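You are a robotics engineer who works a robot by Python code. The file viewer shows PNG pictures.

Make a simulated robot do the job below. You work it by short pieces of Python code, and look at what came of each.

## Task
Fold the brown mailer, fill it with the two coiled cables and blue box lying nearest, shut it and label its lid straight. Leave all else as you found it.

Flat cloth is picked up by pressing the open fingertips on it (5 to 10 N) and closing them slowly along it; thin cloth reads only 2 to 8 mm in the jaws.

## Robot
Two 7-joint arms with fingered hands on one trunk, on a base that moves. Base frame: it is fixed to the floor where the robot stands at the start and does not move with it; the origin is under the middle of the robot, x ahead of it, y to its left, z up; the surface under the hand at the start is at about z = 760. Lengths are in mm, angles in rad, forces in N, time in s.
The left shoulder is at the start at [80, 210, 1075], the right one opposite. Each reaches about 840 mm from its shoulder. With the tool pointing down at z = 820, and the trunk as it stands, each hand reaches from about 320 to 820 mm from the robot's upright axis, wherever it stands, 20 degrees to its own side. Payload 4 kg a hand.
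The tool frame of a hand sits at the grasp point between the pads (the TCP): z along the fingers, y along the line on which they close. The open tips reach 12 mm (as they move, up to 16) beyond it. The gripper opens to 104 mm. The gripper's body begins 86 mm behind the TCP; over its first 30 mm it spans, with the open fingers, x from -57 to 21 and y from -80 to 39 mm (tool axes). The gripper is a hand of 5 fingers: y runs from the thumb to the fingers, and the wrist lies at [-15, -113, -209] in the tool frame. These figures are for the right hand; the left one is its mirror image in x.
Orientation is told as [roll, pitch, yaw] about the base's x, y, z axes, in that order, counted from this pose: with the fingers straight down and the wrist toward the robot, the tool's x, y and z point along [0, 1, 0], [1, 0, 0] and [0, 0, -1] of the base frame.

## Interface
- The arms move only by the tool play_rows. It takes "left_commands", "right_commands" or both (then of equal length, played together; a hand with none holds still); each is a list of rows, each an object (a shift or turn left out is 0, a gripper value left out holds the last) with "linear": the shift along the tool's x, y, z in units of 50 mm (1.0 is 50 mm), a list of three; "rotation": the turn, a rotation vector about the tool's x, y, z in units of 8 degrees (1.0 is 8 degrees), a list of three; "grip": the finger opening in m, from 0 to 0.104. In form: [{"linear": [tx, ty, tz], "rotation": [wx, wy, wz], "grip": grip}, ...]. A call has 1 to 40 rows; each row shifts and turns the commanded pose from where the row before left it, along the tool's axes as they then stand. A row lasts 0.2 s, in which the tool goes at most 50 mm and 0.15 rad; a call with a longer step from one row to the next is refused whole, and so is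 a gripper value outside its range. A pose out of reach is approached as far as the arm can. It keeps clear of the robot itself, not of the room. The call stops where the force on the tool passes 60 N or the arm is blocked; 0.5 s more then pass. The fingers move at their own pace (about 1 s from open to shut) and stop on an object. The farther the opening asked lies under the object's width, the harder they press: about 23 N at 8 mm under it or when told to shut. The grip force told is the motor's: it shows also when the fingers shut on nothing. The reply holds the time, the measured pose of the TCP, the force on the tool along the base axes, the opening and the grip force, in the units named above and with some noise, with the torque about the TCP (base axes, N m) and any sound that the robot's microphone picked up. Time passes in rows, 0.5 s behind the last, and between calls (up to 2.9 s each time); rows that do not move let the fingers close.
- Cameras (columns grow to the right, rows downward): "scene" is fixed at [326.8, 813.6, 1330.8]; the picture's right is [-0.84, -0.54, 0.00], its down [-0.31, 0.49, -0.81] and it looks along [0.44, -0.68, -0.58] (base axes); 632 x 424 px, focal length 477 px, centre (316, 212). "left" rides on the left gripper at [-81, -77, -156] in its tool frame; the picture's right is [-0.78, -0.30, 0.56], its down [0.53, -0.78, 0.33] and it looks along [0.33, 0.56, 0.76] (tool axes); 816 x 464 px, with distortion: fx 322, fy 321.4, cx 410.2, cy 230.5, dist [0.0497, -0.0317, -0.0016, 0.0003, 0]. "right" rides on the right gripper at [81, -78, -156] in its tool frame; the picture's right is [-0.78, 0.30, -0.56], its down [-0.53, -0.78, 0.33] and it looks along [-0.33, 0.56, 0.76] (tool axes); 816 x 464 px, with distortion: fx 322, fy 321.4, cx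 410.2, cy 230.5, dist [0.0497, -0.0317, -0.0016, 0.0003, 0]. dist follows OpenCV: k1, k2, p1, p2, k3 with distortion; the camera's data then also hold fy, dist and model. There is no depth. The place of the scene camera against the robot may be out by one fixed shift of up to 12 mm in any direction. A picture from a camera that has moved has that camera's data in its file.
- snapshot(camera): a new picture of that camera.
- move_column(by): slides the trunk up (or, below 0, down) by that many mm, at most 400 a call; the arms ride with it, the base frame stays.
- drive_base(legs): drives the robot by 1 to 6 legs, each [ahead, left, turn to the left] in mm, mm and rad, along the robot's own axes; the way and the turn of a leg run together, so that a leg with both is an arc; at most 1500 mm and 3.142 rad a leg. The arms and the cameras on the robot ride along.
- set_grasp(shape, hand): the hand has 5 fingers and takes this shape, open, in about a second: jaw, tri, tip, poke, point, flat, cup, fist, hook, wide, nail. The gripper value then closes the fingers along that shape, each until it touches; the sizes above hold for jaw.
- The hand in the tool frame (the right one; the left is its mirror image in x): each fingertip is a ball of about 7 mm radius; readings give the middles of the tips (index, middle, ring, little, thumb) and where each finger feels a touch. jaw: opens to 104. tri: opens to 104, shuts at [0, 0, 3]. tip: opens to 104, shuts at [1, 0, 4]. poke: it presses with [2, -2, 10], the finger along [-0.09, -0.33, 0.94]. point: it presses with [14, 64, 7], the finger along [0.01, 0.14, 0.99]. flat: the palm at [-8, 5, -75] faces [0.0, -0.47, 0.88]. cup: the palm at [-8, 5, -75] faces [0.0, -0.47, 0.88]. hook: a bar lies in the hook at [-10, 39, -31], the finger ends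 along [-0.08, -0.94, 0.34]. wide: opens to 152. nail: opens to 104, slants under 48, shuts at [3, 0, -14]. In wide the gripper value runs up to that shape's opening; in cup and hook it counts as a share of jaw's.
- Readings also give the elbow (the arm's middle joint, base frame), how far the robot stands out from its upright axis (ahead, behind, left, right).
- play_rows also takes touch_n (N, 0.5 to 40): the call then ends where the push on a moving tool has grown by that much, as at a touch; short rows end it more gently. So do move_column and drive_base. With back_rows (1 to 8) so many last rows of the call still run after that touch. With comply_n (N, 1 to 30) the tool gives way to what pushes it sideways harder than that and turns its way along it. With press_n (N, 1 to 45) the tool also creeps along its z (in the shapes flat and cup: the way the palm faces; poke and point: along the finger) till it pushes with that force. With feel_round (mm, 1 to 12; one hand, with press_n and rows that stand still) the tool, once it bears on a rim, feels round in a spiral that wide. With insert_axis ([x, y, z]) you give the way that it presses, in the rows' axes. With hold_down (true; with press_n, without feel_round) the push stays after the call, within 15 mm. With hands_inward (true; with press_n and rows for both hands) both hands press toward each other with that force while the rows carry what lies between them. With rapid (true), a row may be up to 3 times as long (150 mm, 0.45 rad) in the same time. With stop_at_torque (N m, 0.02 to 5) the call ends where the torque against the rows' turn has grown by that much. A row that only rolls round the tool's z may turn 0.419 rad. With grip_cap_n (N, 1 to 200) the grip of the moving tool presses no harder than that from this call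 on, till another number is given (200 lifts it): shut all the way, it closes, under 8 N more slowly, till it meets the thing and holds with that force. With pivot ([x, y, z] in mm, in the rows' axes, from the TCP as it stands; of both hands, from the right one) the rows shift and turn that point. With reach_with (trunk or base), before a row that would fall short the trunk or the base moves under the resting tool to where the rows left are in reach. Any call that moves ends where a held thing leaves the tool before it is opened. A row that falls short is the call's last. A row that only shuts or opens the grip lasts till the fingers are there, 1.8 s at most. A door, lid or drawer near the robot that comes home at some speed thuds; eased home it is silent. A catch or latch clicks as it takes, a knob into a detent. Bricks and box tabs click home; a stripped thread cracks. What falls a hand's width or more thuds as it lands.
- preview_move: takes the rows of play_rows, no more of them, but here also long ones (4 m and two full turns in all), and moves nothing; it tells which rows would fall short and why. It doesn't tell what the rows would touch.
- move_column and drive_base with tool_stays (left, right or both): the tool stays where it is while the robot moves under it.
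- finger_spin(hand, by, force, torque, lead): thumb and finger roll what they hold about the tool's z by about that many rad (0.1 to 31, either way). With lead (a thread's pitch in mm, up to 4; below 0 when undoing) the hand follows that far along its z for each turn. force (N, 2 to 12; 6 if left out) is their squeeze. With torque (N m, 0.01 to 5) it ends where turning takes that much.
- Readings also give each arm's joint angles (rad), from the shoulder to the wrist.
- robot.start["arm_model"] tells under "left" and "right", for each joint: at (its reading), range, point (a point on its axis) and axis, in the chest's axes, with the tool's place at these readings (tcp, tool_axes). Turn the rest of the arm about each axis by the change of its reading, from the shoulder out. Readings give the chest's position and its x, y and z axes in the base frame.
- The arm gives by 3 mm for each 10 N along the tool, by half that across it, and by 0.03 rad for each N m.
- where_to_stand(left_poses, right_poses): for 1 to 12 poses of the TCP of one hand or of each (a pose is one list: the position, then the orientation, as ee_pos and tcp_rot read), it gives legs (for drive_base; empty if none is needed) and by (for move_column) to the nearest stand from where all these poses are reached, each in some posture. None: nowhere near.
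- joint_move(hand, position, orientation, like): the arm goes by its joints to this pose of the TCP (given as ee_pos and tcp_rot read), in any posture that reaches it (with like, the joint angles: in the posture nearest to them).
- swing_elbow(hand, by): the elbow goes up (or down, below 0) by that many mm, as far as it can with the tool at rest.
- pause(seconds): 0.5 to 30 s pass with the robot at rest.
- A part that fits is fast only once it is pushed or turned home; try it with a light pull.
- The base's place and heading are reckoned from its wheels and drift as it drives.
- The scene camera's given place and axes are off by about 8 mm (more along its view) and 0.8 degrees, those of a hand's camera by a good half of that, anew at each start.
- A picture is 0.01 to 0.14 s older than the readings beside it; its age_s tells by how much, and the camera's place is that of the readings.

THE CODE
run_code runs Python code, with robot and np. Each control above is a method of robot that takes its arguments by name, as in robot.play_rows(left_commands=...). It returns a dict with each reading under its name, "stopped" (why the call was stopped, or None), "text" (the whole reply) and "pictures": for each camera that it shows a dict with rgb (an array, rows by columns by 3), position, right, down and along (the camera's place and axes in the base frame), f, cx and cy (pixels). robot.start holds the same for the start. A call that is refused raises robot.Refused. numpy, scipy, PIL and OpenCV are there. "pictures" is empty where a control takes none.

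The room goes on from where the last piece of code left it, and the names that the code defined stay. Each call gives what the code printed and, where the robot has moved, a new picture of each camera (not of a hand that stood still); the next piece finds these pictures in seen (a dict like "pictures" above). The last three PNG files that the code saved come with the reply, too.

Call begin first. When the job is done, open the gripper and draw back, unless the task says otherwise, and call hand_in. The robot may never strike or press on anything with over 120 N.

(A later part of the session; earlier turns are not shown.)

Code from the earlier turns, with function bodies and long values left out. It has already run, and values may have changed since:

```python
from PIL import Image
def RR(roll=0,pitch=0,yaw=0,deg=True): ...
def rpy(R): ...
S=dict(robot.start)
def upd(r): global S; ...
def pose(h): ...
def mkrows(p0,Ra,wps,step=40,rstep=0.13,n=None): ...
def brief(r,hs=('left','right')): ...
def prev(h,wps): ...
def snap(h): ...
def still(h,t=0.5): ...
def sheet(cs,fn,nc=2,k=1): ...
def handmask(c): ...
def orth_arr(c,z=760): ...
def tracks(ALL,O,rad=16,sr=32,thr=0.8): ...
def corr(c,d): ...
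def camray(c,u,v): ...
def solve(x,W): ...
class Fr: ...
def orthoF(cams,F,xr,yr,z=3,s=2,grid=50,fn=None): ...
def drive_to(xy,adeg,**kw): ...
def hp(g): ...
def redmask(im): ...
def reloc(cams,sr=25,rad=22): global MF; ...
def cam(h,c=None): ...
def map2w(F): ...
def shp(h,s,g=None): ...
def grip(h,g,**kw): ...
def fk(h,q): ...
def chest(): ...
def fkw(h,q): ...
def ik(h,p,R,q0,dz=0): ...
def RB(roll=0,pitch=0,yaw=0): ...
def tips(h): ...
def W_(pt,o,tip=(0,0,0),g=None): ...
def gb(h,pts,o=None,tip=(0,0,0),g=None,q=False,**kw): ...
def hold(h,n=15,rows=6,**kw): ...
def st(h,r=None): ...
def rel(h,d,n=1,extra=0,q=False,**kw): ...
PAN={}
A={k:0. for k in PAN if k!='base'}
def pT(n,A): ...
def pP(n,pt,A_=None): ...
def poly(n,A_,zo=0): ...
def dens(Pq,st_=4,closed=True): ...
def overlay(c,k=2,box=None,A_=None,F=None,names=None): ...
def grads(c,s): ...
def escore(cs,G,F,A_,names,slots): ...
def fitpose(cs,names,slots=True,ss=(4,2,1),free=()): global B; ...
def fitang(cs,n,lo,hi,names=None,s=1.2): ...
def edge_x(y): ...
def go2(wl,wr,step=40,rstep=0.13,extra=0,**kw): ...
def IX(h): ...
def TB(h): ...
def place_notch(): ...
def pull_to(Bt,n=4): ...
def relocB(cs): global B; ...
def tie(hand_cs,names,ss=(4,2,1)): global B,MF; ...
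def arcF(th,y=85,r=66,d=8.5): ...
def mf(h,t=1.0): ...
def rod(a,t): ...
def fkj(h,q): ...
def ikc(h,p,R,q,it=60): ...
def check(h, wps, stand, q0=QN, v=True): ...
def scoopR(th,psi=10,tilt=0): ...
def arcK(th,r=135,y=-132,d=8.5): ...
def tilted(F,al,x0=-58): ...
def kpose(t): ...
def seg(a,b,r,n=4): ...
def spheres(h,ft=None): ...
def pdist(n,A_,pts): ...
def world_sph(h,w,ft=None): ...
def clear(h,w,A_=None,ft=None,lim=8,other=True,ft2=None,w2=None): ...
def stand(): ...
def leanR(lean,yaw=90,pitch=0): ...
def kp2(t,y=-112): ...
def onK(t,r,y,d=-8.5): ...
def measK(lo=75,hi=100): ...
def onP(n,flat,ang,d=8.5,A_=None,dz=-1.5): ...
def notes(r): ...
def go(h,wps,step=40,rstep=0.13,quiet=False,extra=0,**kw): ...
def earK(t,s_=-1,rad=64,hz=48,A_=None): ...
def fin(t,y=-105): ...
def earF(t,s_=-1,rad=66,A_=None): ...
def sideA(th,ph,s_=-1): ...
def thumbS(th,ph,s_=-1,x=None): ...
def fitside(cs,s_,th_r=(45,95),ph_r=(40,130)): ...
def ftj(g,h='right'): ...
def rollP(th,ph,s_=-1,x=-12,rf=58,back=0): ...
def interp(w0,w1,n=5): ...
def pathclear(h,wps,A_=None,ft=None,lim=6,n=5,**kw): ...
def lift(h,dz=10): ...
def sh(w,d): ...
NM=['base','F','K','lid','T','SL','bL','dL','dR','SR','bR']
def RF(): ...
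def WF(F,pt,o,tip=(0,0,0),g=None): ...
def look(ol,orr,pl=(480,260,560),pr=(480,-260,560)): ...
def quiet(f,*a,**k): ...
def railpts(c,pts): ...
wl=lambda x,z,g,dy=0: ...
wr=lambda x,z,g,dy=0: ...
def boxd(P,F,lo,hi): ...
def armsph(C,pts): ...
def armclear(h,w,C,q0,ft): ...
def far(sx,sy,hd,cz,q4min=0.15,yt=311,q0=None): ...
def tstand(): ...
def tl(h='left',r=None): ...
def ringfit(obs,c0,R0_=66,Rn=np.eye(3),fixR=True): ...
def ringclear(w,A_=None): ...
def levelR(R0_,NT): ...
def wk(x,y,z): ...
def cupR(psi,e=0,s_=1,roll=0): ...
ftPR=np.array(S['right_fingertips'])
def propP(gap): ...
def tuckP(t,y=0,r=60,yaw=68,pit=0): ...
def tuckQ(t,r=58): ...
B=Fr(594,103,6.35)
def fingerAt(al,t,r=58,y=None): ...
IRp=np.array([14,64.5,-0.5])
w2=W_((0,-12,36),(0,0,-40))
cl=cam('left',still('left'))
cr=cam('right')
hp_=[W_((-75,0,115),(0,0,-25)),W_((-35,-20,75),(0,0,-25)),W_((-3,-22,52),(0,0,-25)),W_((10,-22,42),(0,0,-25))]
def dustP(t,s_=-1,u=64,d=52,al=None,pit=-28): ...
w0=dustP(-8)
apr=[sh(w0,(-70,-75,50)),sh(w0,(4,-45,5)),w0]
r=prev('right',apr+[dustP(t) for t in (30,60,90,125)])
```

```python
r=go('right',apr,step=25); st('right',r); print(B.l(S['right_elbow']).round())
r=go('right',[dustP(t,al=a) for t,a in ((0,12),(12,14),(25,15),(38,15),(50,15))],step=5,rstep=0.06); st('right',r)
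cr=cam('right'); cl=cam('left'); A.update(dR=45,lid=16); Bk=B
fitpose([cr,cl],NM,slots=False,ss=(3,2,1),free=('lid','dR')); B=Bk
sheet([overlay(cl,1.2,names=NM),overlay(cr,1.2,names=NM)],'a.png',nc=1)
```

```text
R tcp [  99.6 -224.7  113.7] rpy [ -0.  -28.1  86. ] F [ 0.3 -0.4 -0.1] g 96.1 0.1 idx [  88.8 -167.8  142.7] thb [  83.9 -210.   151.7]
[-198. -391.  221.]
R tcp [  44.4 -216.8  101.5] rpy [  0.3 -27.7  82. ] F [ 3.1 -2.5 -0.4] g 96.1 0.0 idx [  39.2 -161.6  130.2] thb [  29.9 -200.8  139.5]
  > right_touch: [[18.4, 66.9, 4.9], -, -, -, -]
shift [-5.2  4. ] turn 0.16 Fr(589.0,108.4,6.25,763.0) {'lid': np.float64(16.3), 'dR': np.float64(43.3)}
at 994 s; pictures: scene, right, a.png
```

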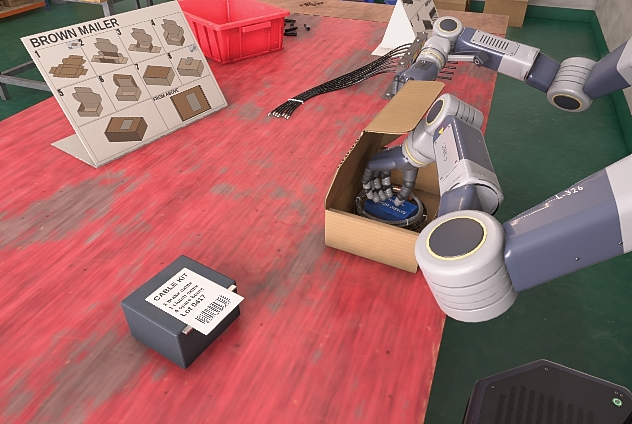

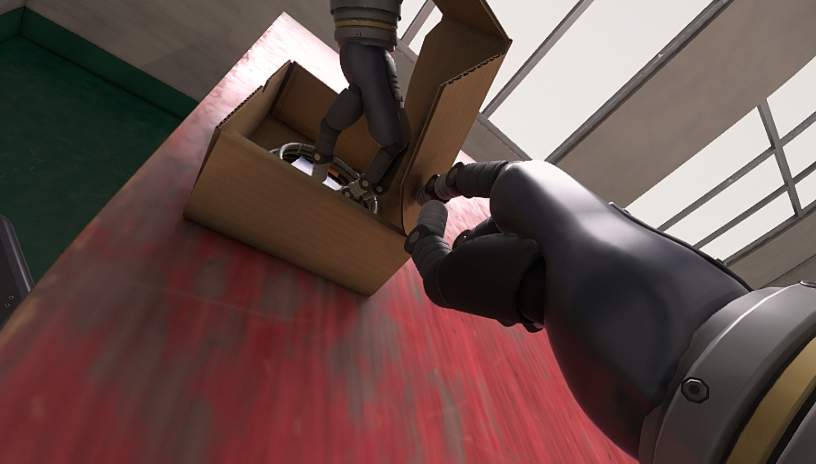

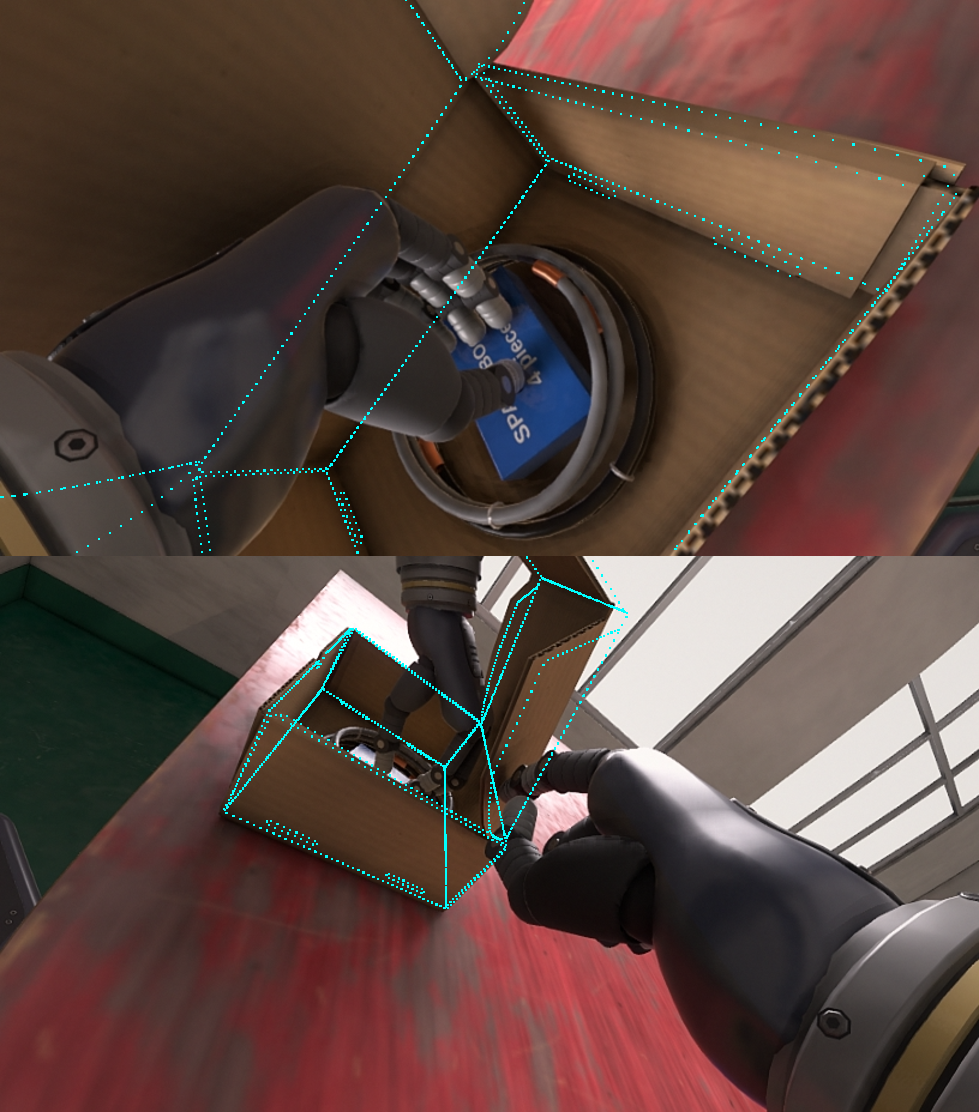

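```python
r=go('right',[dustP(t,al=a) for t,a in ((62,15),(75,13),(90,11))],step=5,rstep=0.06); st('right',r)
cr=cam('right'); cl=cam('left'); A.update(dR=85,lid=13)
fitpose([cr,cl],NM,slots=False,ss=(3,2,1),free=('lid','dR')); B=Bk
im1=overlay(cl,1.2,names=NM)
r=go('right',[dustP(t,al=a) for t,a in ((100,10),(110,9),(118,8))],step=5,rstep=0.06); st('right',r)
cr=cam('right'); cl=cam('left'); A.update(dR=113,lid=9)
fitpose([cr,cl],NM,slots=False,ss=(3,2,1),free=('lid','dR')); B=Bk
sheet([overlay(cl,1.2,names=NM),overlay(cr,1.2,names=NM)],'a.png',nc=1)
```

```text
R tcp [  19.9 -182.9  101.7] rpy [  0.1 -28.4  76.6] F [-0.2 -1.   0.5] g 0.1 0.0 idx [  17.5 -125.7  132. ] thb [   6.8 -166.   139.8]
  > right_touch: [[19.5, 69.5, 4.5], -, -, -, -]
shift [-1.6 -3.7] turn -0.24 Fr(593.3,101.1,5.85,763.0) {'lid': np.float64(13.7), 'dR': np.float64(100.6)}
R tcp [  23. -160.  105.] rpy [ -0.3 -27.9  70.1] F [-0.5 -3.6 -1. ] g 96.2 0.0 idx [  29.3 -104.3  134.6] thb [  11.8 -141.3  142.9]
  > right_touch: [[10.3, 67.5, 6.3], -, -, -, -]
shift [-2.6  4.9] turn -0.58 Fr(591.5,109.5,5.51,763.0) {'lid': np.float64(8.5), 'dR': np.float64(116.6)}
at 998 s; pictures: scene, right, a.png
```

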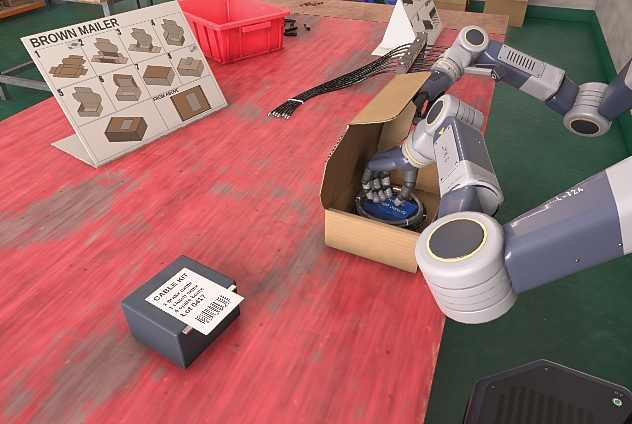

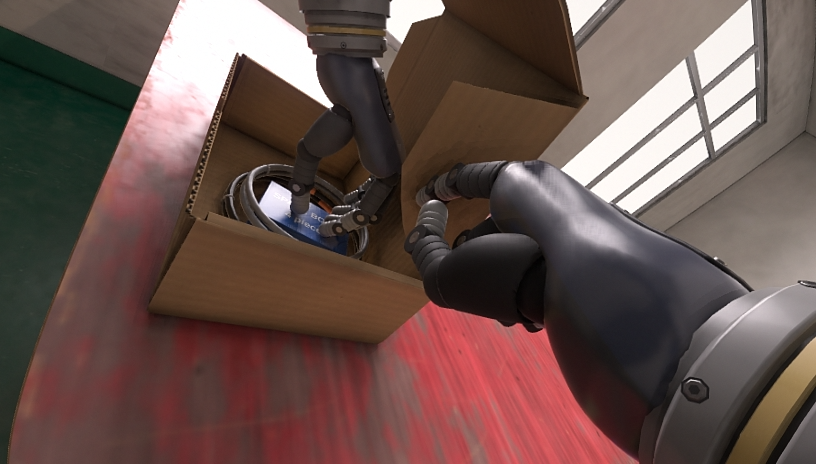

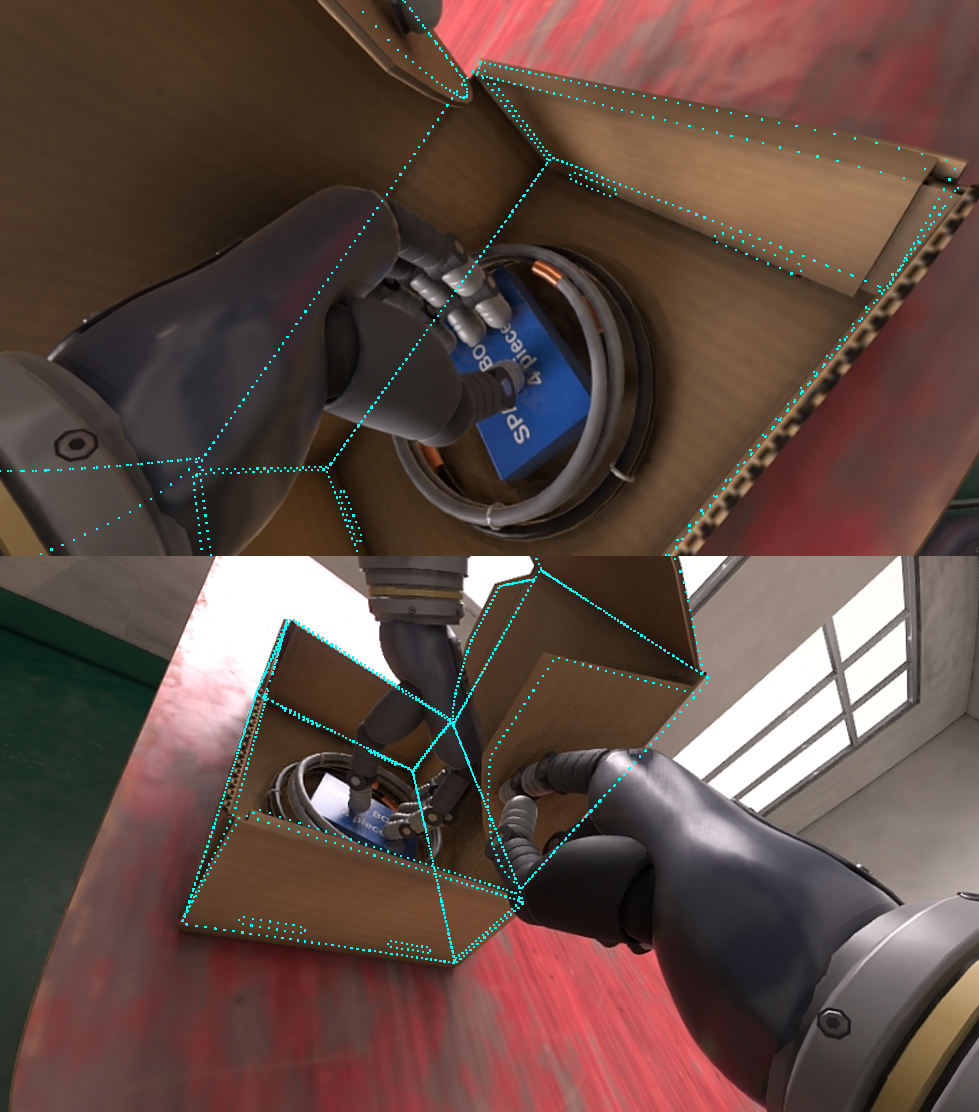

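```python
r=go('right',[dustP(t,al=a) for t,a in ((105,10),(90,11),(75,11))],step=8,rstep=0.08); st('right',r)
r=go('right',[sh(dustP(75,al=11),(-10,-40,10))],step=20)
gb('right',[(-20,-260,200),(-10,-170,300)],RB(0,0,70))
cr=cam('right',still('right')); cl=cam('left'); A.update(dR=85,lid=12)
fitpose([cr],NM,slots=False,ss=(3,2,1),free=('lid','dR','T')); im=overlay(cr,4,(260,140,560,400),names=NM); B=Bk
sheet([overlay(cl,3,(300,0,600,200),names=NM),im],'a.png',nc=2)
```

```text
R tcp [  29.3 -195.8  104.2] rpy [ -0.4 -28.   79.4] F [0.5 0.3 0.3] g 0.0 0.1 idx [  25.8 -138.1  134.2] thb [  15.2 -179.1  142.1]
R tcp [  -9.1 -170.4  299.8] rpy [ 0.2 -0.1 69.5] F [ 0.1  0.4 -1.2] g 96.0 0.0 idx [-1.000e-01 -1.060e+02  3.002e+02] thb [ -14.2 -136.6  327. ]
shift [ 1.5 -2.4] turn -1.12 Fr(596.4,102.7,4.98,763.0) {'lid': np.float64(10.0), 'dR': np.float64(79.3), 'T': np.float64(65.1)}
at 1003 s; pictures: scene, right, left
```

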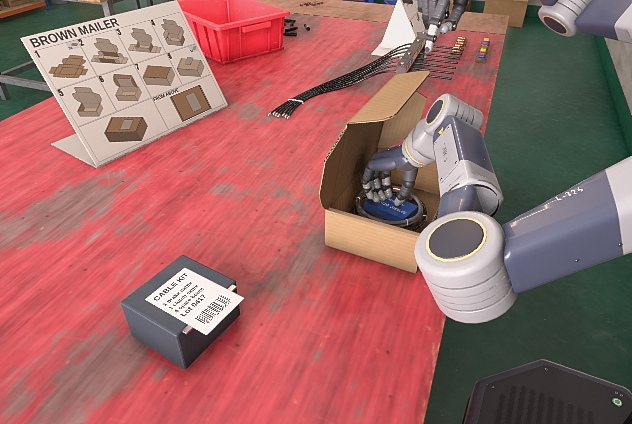

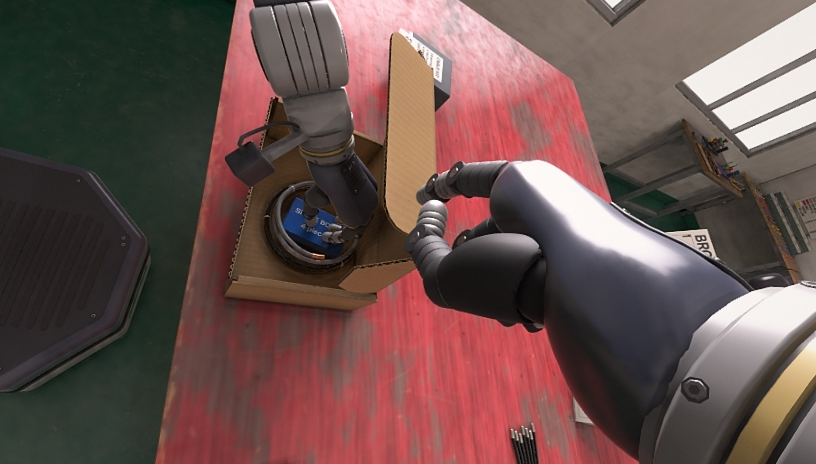

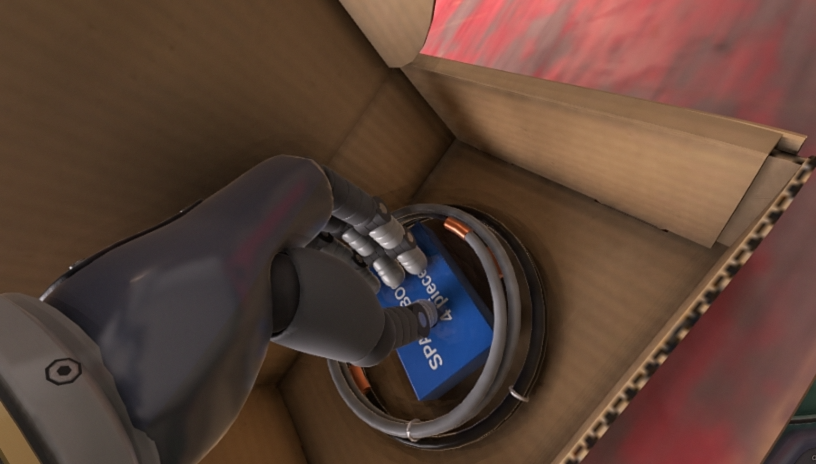

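```python
cs_=snap('scene');cl=snap('left');cr=snap('right')
Image.fromarray(cs_['rgb']).resize((1264,848),Image.BICUBIC).save('a.png')
overlay(cl,1.6,names=NM).save('b.png');overlay(cr,1.6,names=NM).save('c.png')
st('left');st('right');print({k:(v[0],v[1],v[2]) for k,v in PAN.items()}); print(PAN['dL'][3],PAN['T'][3],PAN['lid'][3],PAN['F'][3])
```

```text
L tcp [ 10.7 -23.2  32.1] rpy [ -0.3  -0.2 -24.9] F [-0.3  0.1 18.8] g 14.2 0.1 idx [ 21.9 -34.1  27.9] thb [ -3.5 -16.2  28.7]
R tcp [  -9.4 -170.1  299.7] rpy [ 0.2 -0.1 69.5] F [0.6 0.1 0.4] g 96.0 0.1 idx [-3.000e-01 -1.057e+02  3.001e+02] thb [ -14.5 -136.3  326.9]
{'base': (None, None, None), 'F': ('base', (-84.5, 0), (-1, 0)), 'K': ('base', (84.5, 0), (1, 0)), 'lid': ('K', (163.5, 0), (1, 0)), 'T': ('lid', (327, 0), (1, 0)), 'eFL': ('F', (0, 125.3), (0, 1)), 'eKL': ('K', (0, 125.3), (0, 1)), 'SL': ('base', (0, 128), (0, 1)), 'bL': ('SL', (0, 206.8), (0, 1)), 'IL': ('bL', (0, 213), (0, 1)), 'dL': ('lid', (0, 117.3), (0, 1)), 'eFR': ('F', (0, -125.3), (0, -1)), 'eKR': ('K', (0, -125.3), (0, -1)), 'SR': ('base', (0, -128), (0, -1)), 'bR': ('SR', (0, -206.8), (0, -1)), 'IR': ('bR', (0, -213), (0, -1)), 'dR': ('lid', (0, -117.3), (0, -1))}
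[(165, 117.3), (167, 127), (174, 141), (186, 155), (208, 171), (234, 185.5), (295.5, 185.5), (319, 117.3)] [(327, -112.3), (378, -112.3), (392, -106.5), (398, -93), (398, 93), (392, 106.5), (378, 112.3), (327, 112.3)] [(163.5, -117.3), (327, -117.3), (327, 117.3), (163.5, 117.3)] [(-84.5, -125.3), (-161.5, -125.3), (-161.5, -10.5), (-154, -8), (-151, 0), (-154, 8), (-161.5, 10.5), (-161.5, 125.3), (-84.5, 125.3)]
at 1003 s; pictures: a.png, b.png, c.png
```

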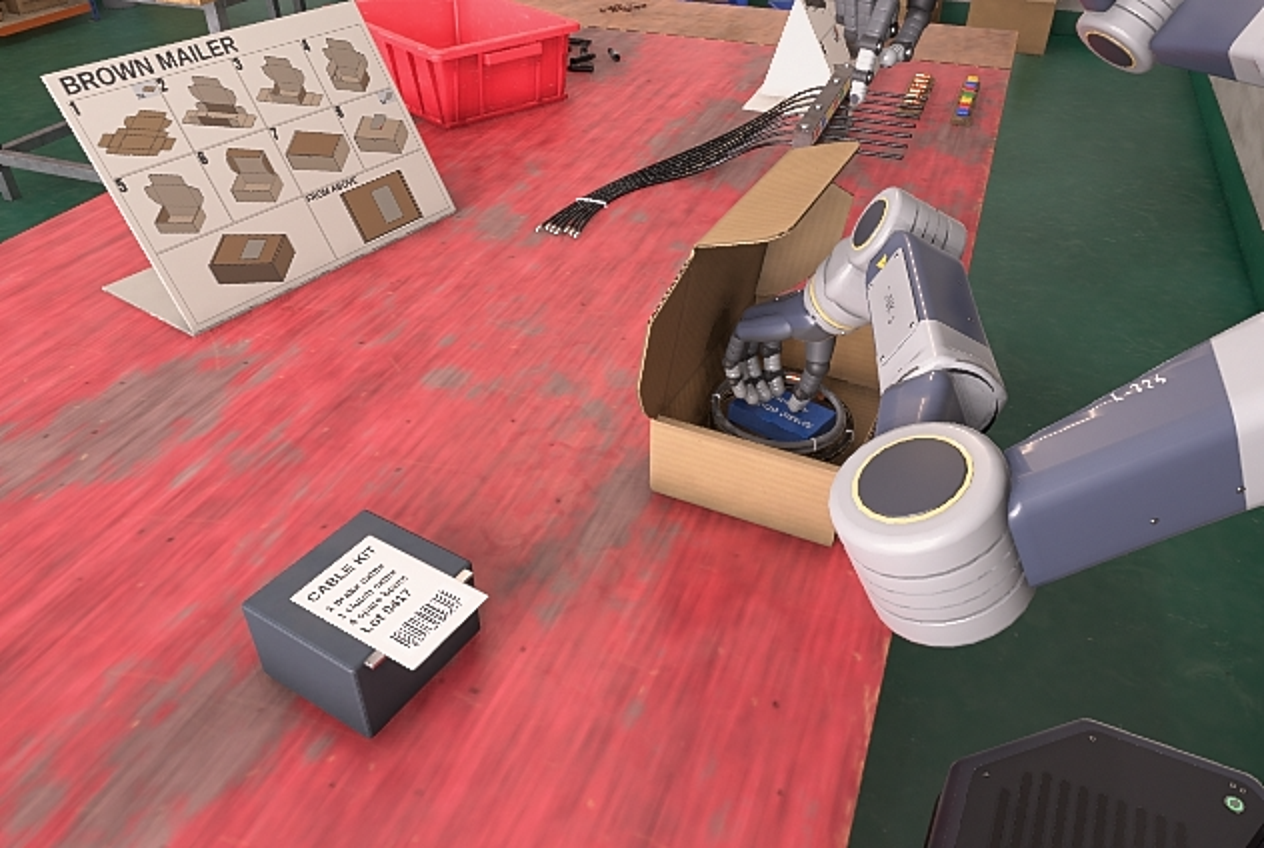

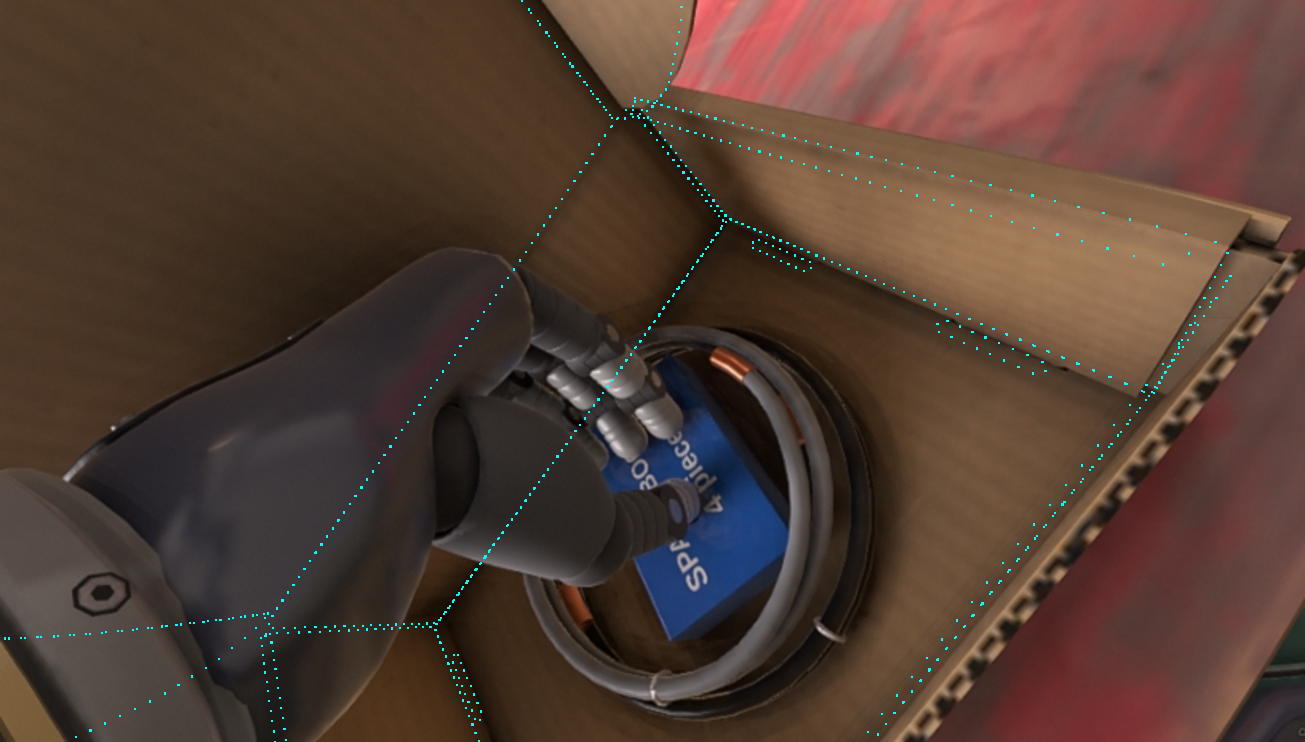

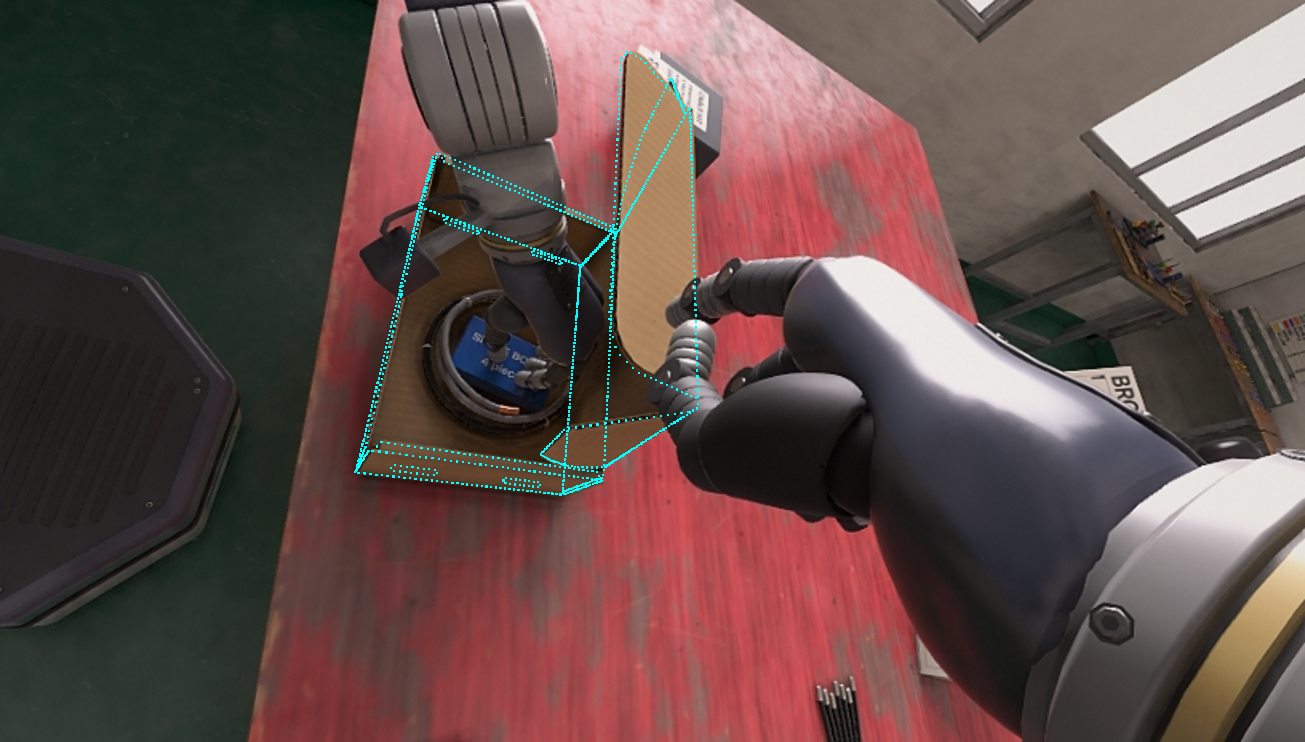

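```python
w0=dustP(72,al=12)
path=[(75,13),(90,11),(100,10),(110,9),(118,8),(126,8)]
ap=[sh(w0,(-10,-60,70)),sh(w0,(4,-45,5)),w0]
print(B.l(w0[0]).round(),B.l(pose('right')[0]).round())
pathclear('right',ap,ft=ftPR,lim=12)
for t,al in path:
    w=dustP(t,al=al); print(t,B.l(w[0]+w[1]@IRp).round(1),clear('right',w,{'dR':t,'lid':al},ftPR,lim=8))
prev('right',ap+[dustP(t,al=al) for t,al in path])
```

```text
[  30. -200.  102.] [  -9. -170.  300.]
0 {}
1 {}
2 {'idx-dR': 9, 'idxT-dR': 6}
75 [  24.4 -139.   131.1] {'idx-dR': 3, 'idxT-dR': 0}
90 [  22.4 -125.8  132.4] {'idx-dR': 3, 'idxT-dR': 0}
100 [  22.7 -116.6  133.4] {'idx-dR': 2, 'idxT-dR': 0}
110 [  24.5 -107.5  134.6] {'idx-dR': 2, 'idxT-dR': 0}
118 [  27.4 -100.4  135.9] {'idx-dR': 2, 'idxT-dR': 0}
126 [ 30.2 -93.6 136.3] {'idx-dR': 2, 'idxT-dR': 0}
every row is in reach
right fingertips at the last pose, as now bent (base frame): [[634.0, 15.0, 899.0], [634.0, -76.0, 916.0], [648.0, -86.0, 920.0], [659.0, -91.0, 924.0], [621.0, -24.0, 907.0]]
at 1003 s; pictures: scene
```

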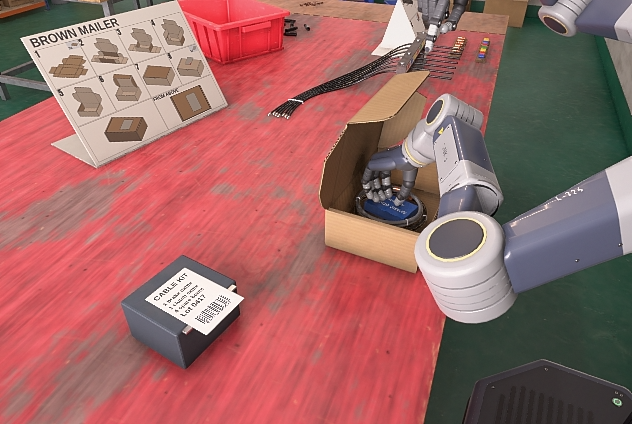

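```python
print(clear('left',pose('left'),{'dR':128,'lid':8},None,lim=15,other=False))
r=go('right',ap,step=30); st('right',r)
for t,al in path:
    r=go('right',[dustP(t,al=al)],step=5,quiet=True); print(t,end=' '); st('right',r)
    if r['stopped'] or np.linalg.norm(S['right_force'])>12: break
c1=snap('left'); print(mf('right',1.5))
r=go('right',[dustP(t,al=al) for t,al in path[::-1][1:]]+[w0,ap[1]],step=10); st('right',r); st('left')
c2=still('left'); c3=snap('right')
sheet([c1,c2,c3],'a.png')
```

```text
{'ring-K': 12, 'lit-K': 10, 'ring-lid': 14, 'lit-lid': 10}
R tcp [  29.9 -197.8  101.1] rpy [ -0.1 -28.   79.7] F [-0.7  0.8  1.1] g 96.0 0.0 idx [  26.  -140.3  131.2] thb [  15.9 -181.4  139.1]
75 R tcp [  28.2 -197.8  101.2] rpy [ -0.2 -28.   79.3] F [ 0.3 -0.3 -0.6] g 96.0 0.1 idx [  24.7 -140.2  131.2] thb [  14.2 -181.2  139.1]
90 R tcp [  21.7 -184.3  102.8] rpy [ -0.1 -28.2  75.9] F [ 0.  -0.9  0.6] g 96.0 0.1 idx [  22.5 -128.5  131.5] thb [   8.8 -167.1  140.8]
  > right_touch: [[18.5, 67.1, 5.5], -, -, -, -]
100 R tcp [  20.8 -174.7  101.8] rpy [  0.1 -28.2  74. ] F [ 0.2 -0.7  0.5] g 0.0 0.1 idx [  23.1 -117.2  131.7] thb [   8.5 -157.1  139.8]
  > right_touch: [[12.5, 69.4, 4.4], -, -, -, -]
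110 R tcp [  19.3 -166.1  103.6] rpy [  0.1 -27.6  72.2] F [ 0.5 -1.7  0.2] g 96.1 0.0 idx [  23.4 -110.   132.4] thb [   7.7 -147.7  141.5]
  > right_touch: [[9.1, 68.6, 5.8], -, -, -, -]
118 R tcp [  22.5 -159.7  105.1] rpy [  0.2 -28.5  70.2] F [-0.7 -3.1 -0.9] g 96.1 0.1 idx [  27.9 -104.2  134.7] thb [  11.4 -141.6  143.2]
  > right_touch: [[10.6, 65.7, 6.3], -, -, -, -]
126 R tcp [  22.3 -151.6  105.6] rpy [ -0.2 -27.8  68.8] F [-1.7 -2.   0.6] g 0.0 0.0 idx [ 30.1 -93.4 137. ] thb [  11.6 -132.6  143.5]
  > right_touch: [[10.7, 71.1, 3.8], -, -, -, -]
[-1.15 -1.67  0.5 ]
R tcp [  33.4 -245.8  108.1] rpy [  0.3 -28.   79.5] F [ 0.2 -0.5  0.1] g 0.0 0.0 idx [  30.2 -188.8  138. ] thb [  19.6 -229.4  146.1]
L tcp [ 10.8 -23.8  32. ] rpy [ -0.4  -0.2 -25. ] F [-0.4  0.6 19.1] g 17.1 0.1 idx [ 22.3 -35.8  27.5] thb [ -3.5 -16.8  29.4]
at 1016 s; pictures: scene, right, a.png
```

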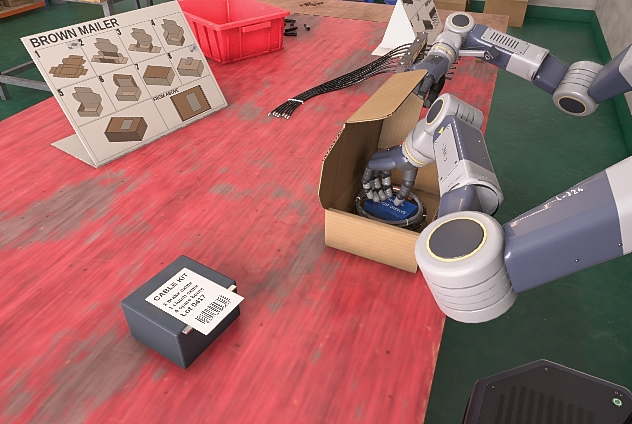

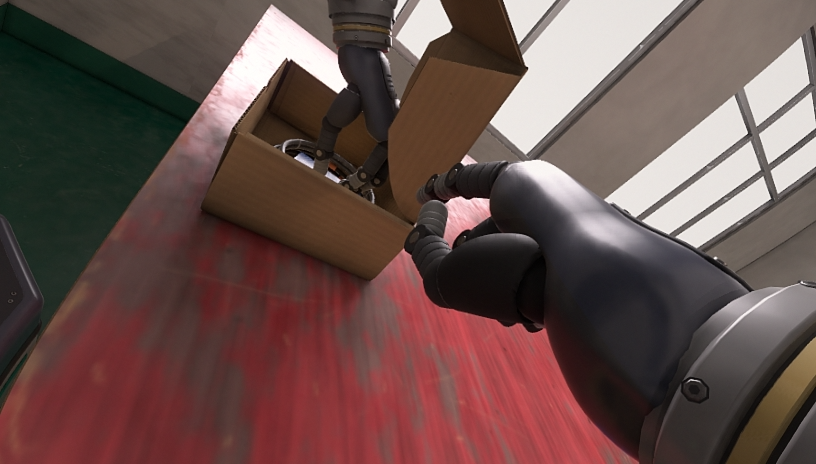

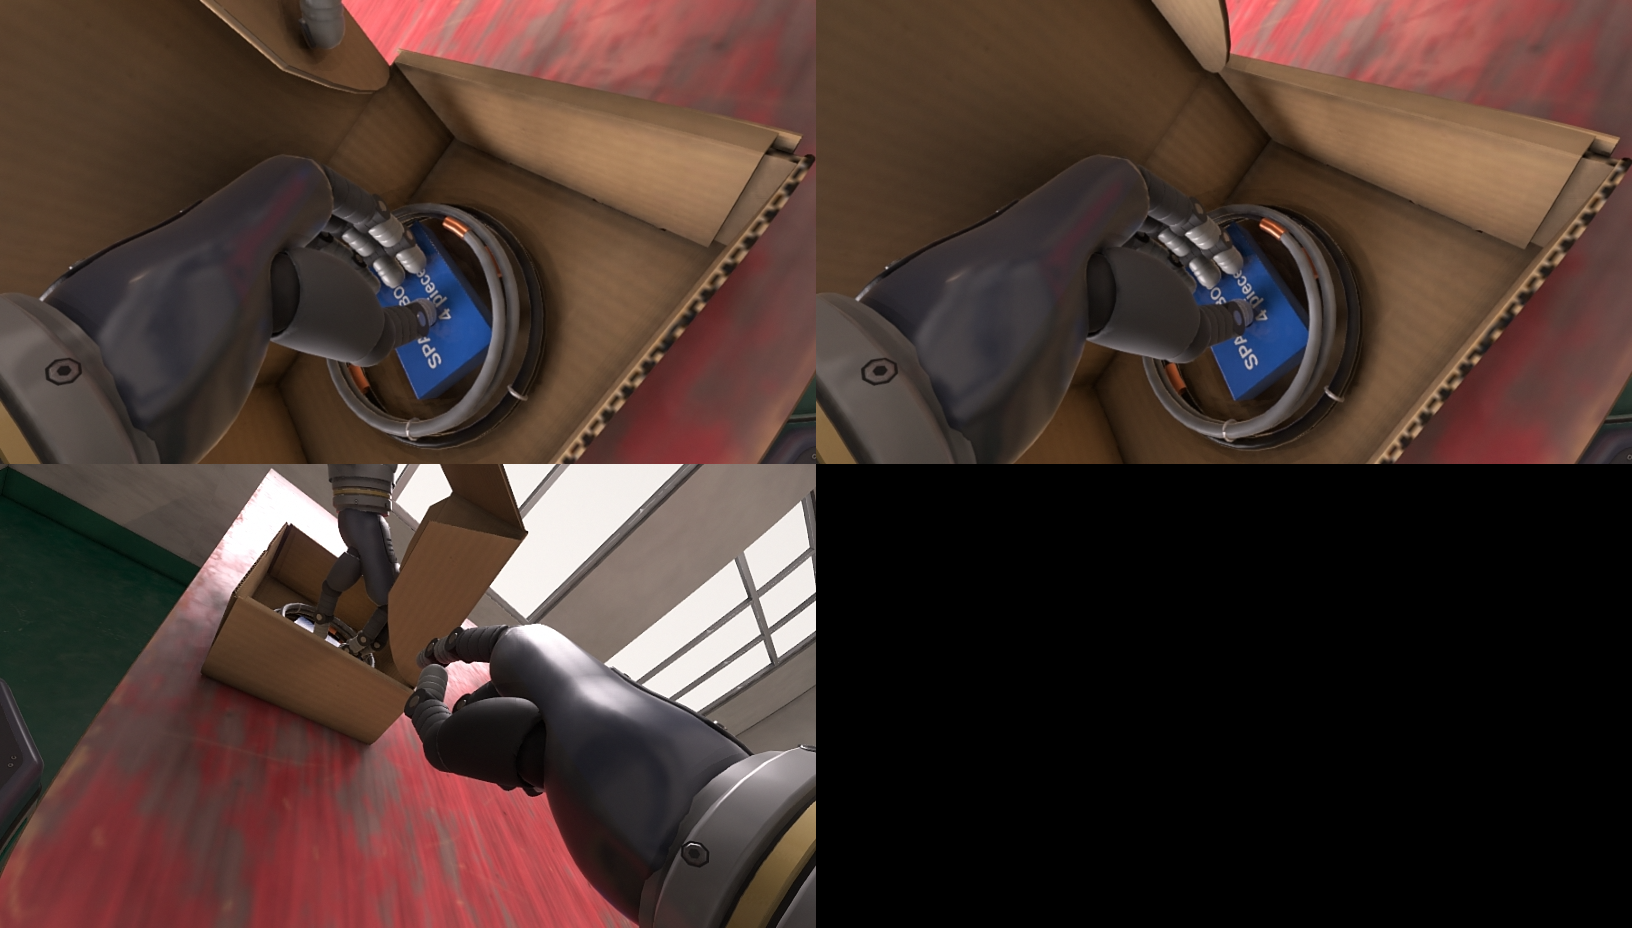

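```python
r=go('right',[sh(w0,(-10,-70,70)),W_((-60,-190,300),(0,0,70))],step=35); st('right',r)
c3=still('right'); c2=snap('left')
A0=dict(A)
for c in (c2,c3):
    fitang([c],'lid',0,25,['lid','T','dL']); fitang([c],'dR',70,100)
r=lift('left',10); st('left',r)
r=gb('left',[(-3,-22,54),(-35,-20,77),(-75,0,115),(-110,40,170)],step=20)
c4=still('left'); c5=snap('right')
overlay(c5,1.6,names=NM).save('a.png'); overlay(c4,1.6,names=NM).save('b.png')
```

```text
R tcp [ -60.4 -188.9  298.6] rpy [-0.4  0.3 69.8] F [0.5 0.2 0.3] g 0.0 0.2 idx [ -51.3 -125.1  298.5] thb [ -65.9 -154.9  325.4]
lid 23.5 score 6.0 med 2.7
dR 72.5 score 3.7 med 2.8
lid 8.0 score 114.8 med 63.3
dR 96.0 score 26.7 med 14.8
L tcp [  9.5 -22.2  31.9] rpy [ -0.1  -0.1 -24.8] F [0.  0.1 0.6] g 15.7 0.0 idx [ 20.8 -33.5  27.9] thb [ -5.8 -15.1  29.1]
  > left_touch: [-, -, -, -, [-4.3, -20.8, 13.4]]
L tcp [-110.6   39.6  170.3] rpy [ -0.1  -0.3 -24.8] F [1.1 0.4 0.4] g 17.1 0.1 idx [-99.3  28.3 166.4] thb [-125.9   45.6  167.5]
at 1023 s; pictures: scene, right, left, a.png, b.png
```

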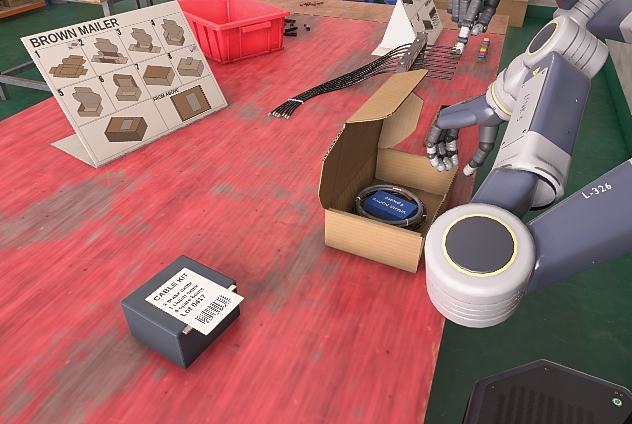

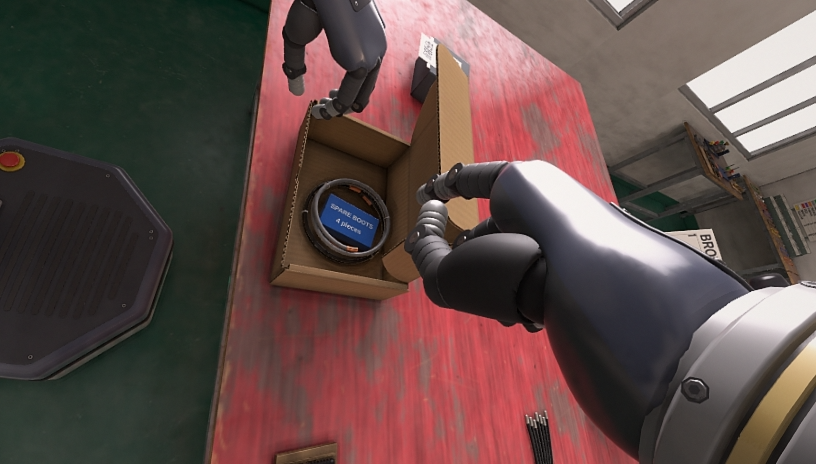

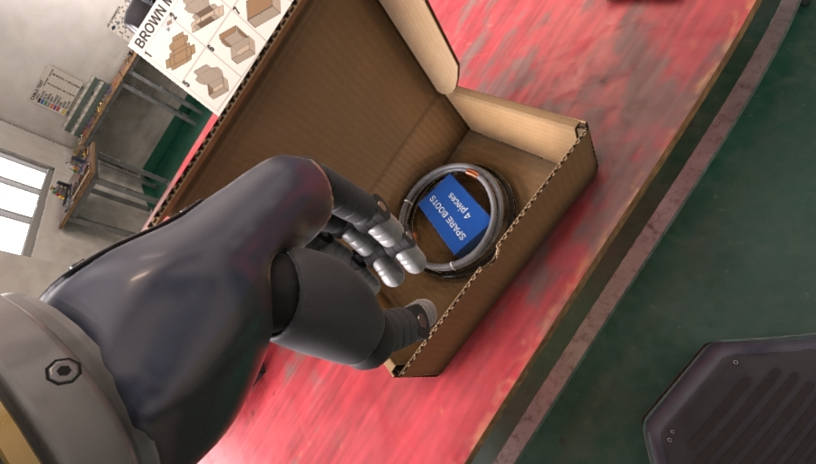

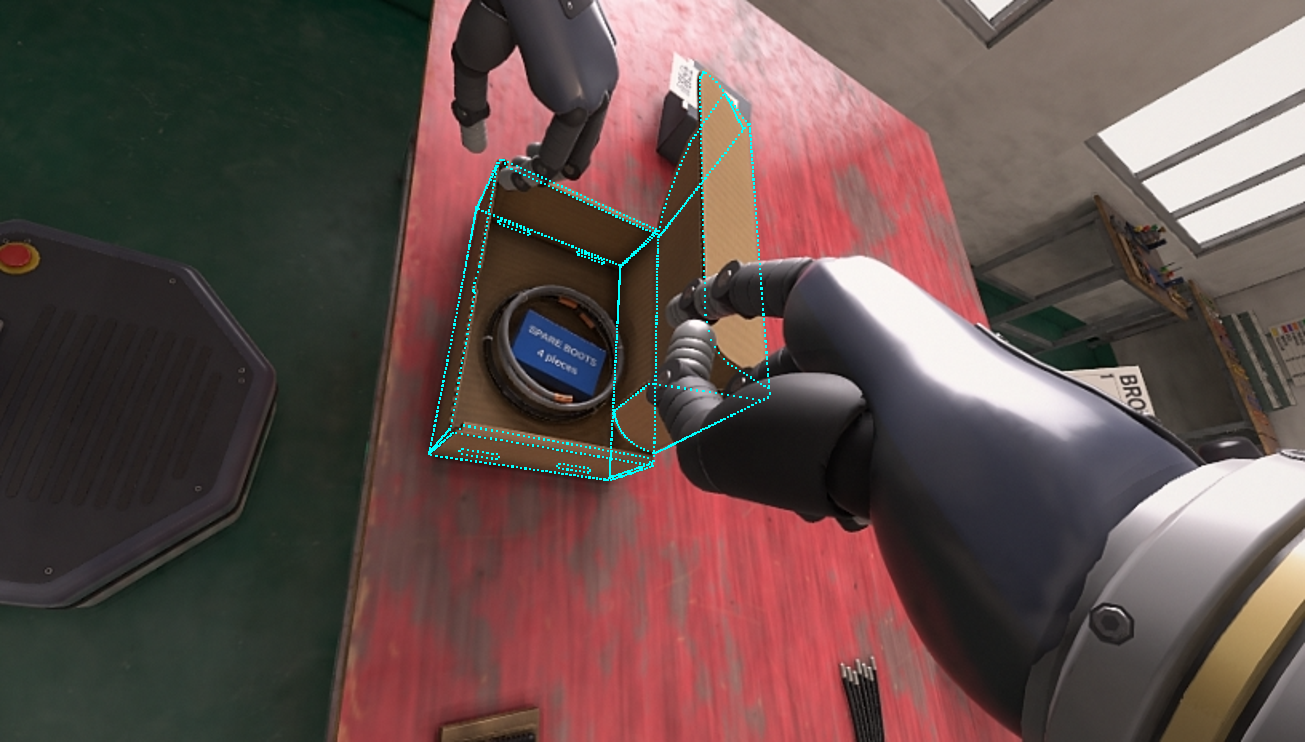

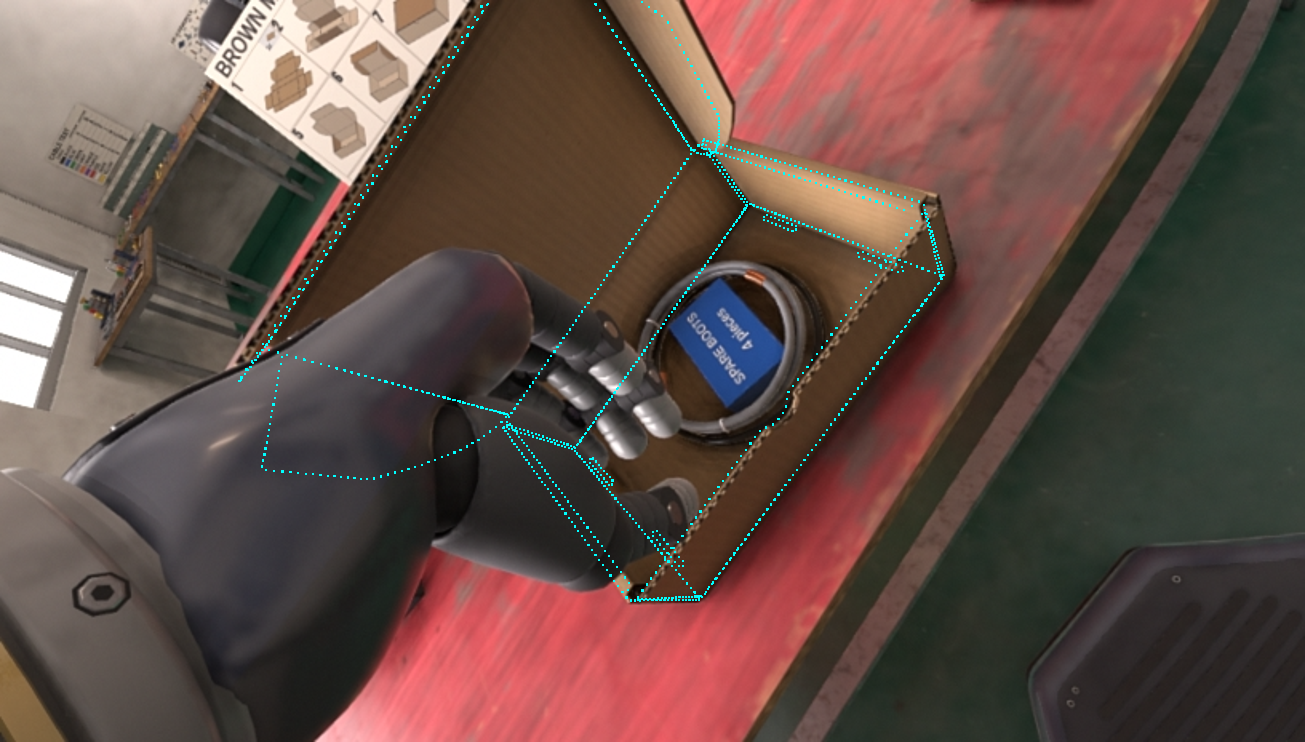

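```python
A['dR']=92; A['lid']=9
r=gb('left',[(-120,200,220)],o=(0,0,-45)); 
shp('left','point'); 
shp('right','jaw',16)
orthoF(c5,B,(-110,110),(-140,140),z=25,s=3,grid=25,fn='a.png')
for yaw in (10,20,30):
    wps=[W_(p,(0,0,yaw)) for p in [(-110,-40,190),(-75,-10,115),(-35,-12,75),(-3,-12,52),(9,-13,42),(9,-13,32)]]
    print('yaw',yaw); pathclear('right',wps,lim=12)
```

```text
L tcp [-120.3  200.7  220.4] rpy [ -0.1  -0.3 -45.1] F [ 0.5 -0.4  0.6] g 17.1 0.1 idx [-113.6  186.1  216.5] thb [-132.6  211.5  217.6]
left point None [[-14.0, 65.4, -2.5], [10.2, -7.8, -52.4], [25.0, -11.5, -57.2], [36.4, -9.7, -59.2], [-19.2, 32.8, -27.7]] 0.0
right jaw 16 [[5.9, 14.9, 4.4], [-10.9, 15.3, 2.9], [-26.8, 15.0, -0.2], [-43.0, 18.3, -12.0], [-0.3, -16.0, 2.8]] 17.3
yaw 10
0 {}
1 {}
2 {}
3 {}
4 {}
5 {}
yaw 20
0 {}
1 {}
2 {}
3 {}
4 {'lit-lid': 11}
5 {'lit-lid': 11}
yaw 30
0 {}
1 {}
2 {}
3 {}
4 {'lit-lid': 7, 'lit-K': 10}
5 {'lit-K': 9, 'lit-lid': 7}
at 1029 s; pictures: scene, right, left, a.png
```

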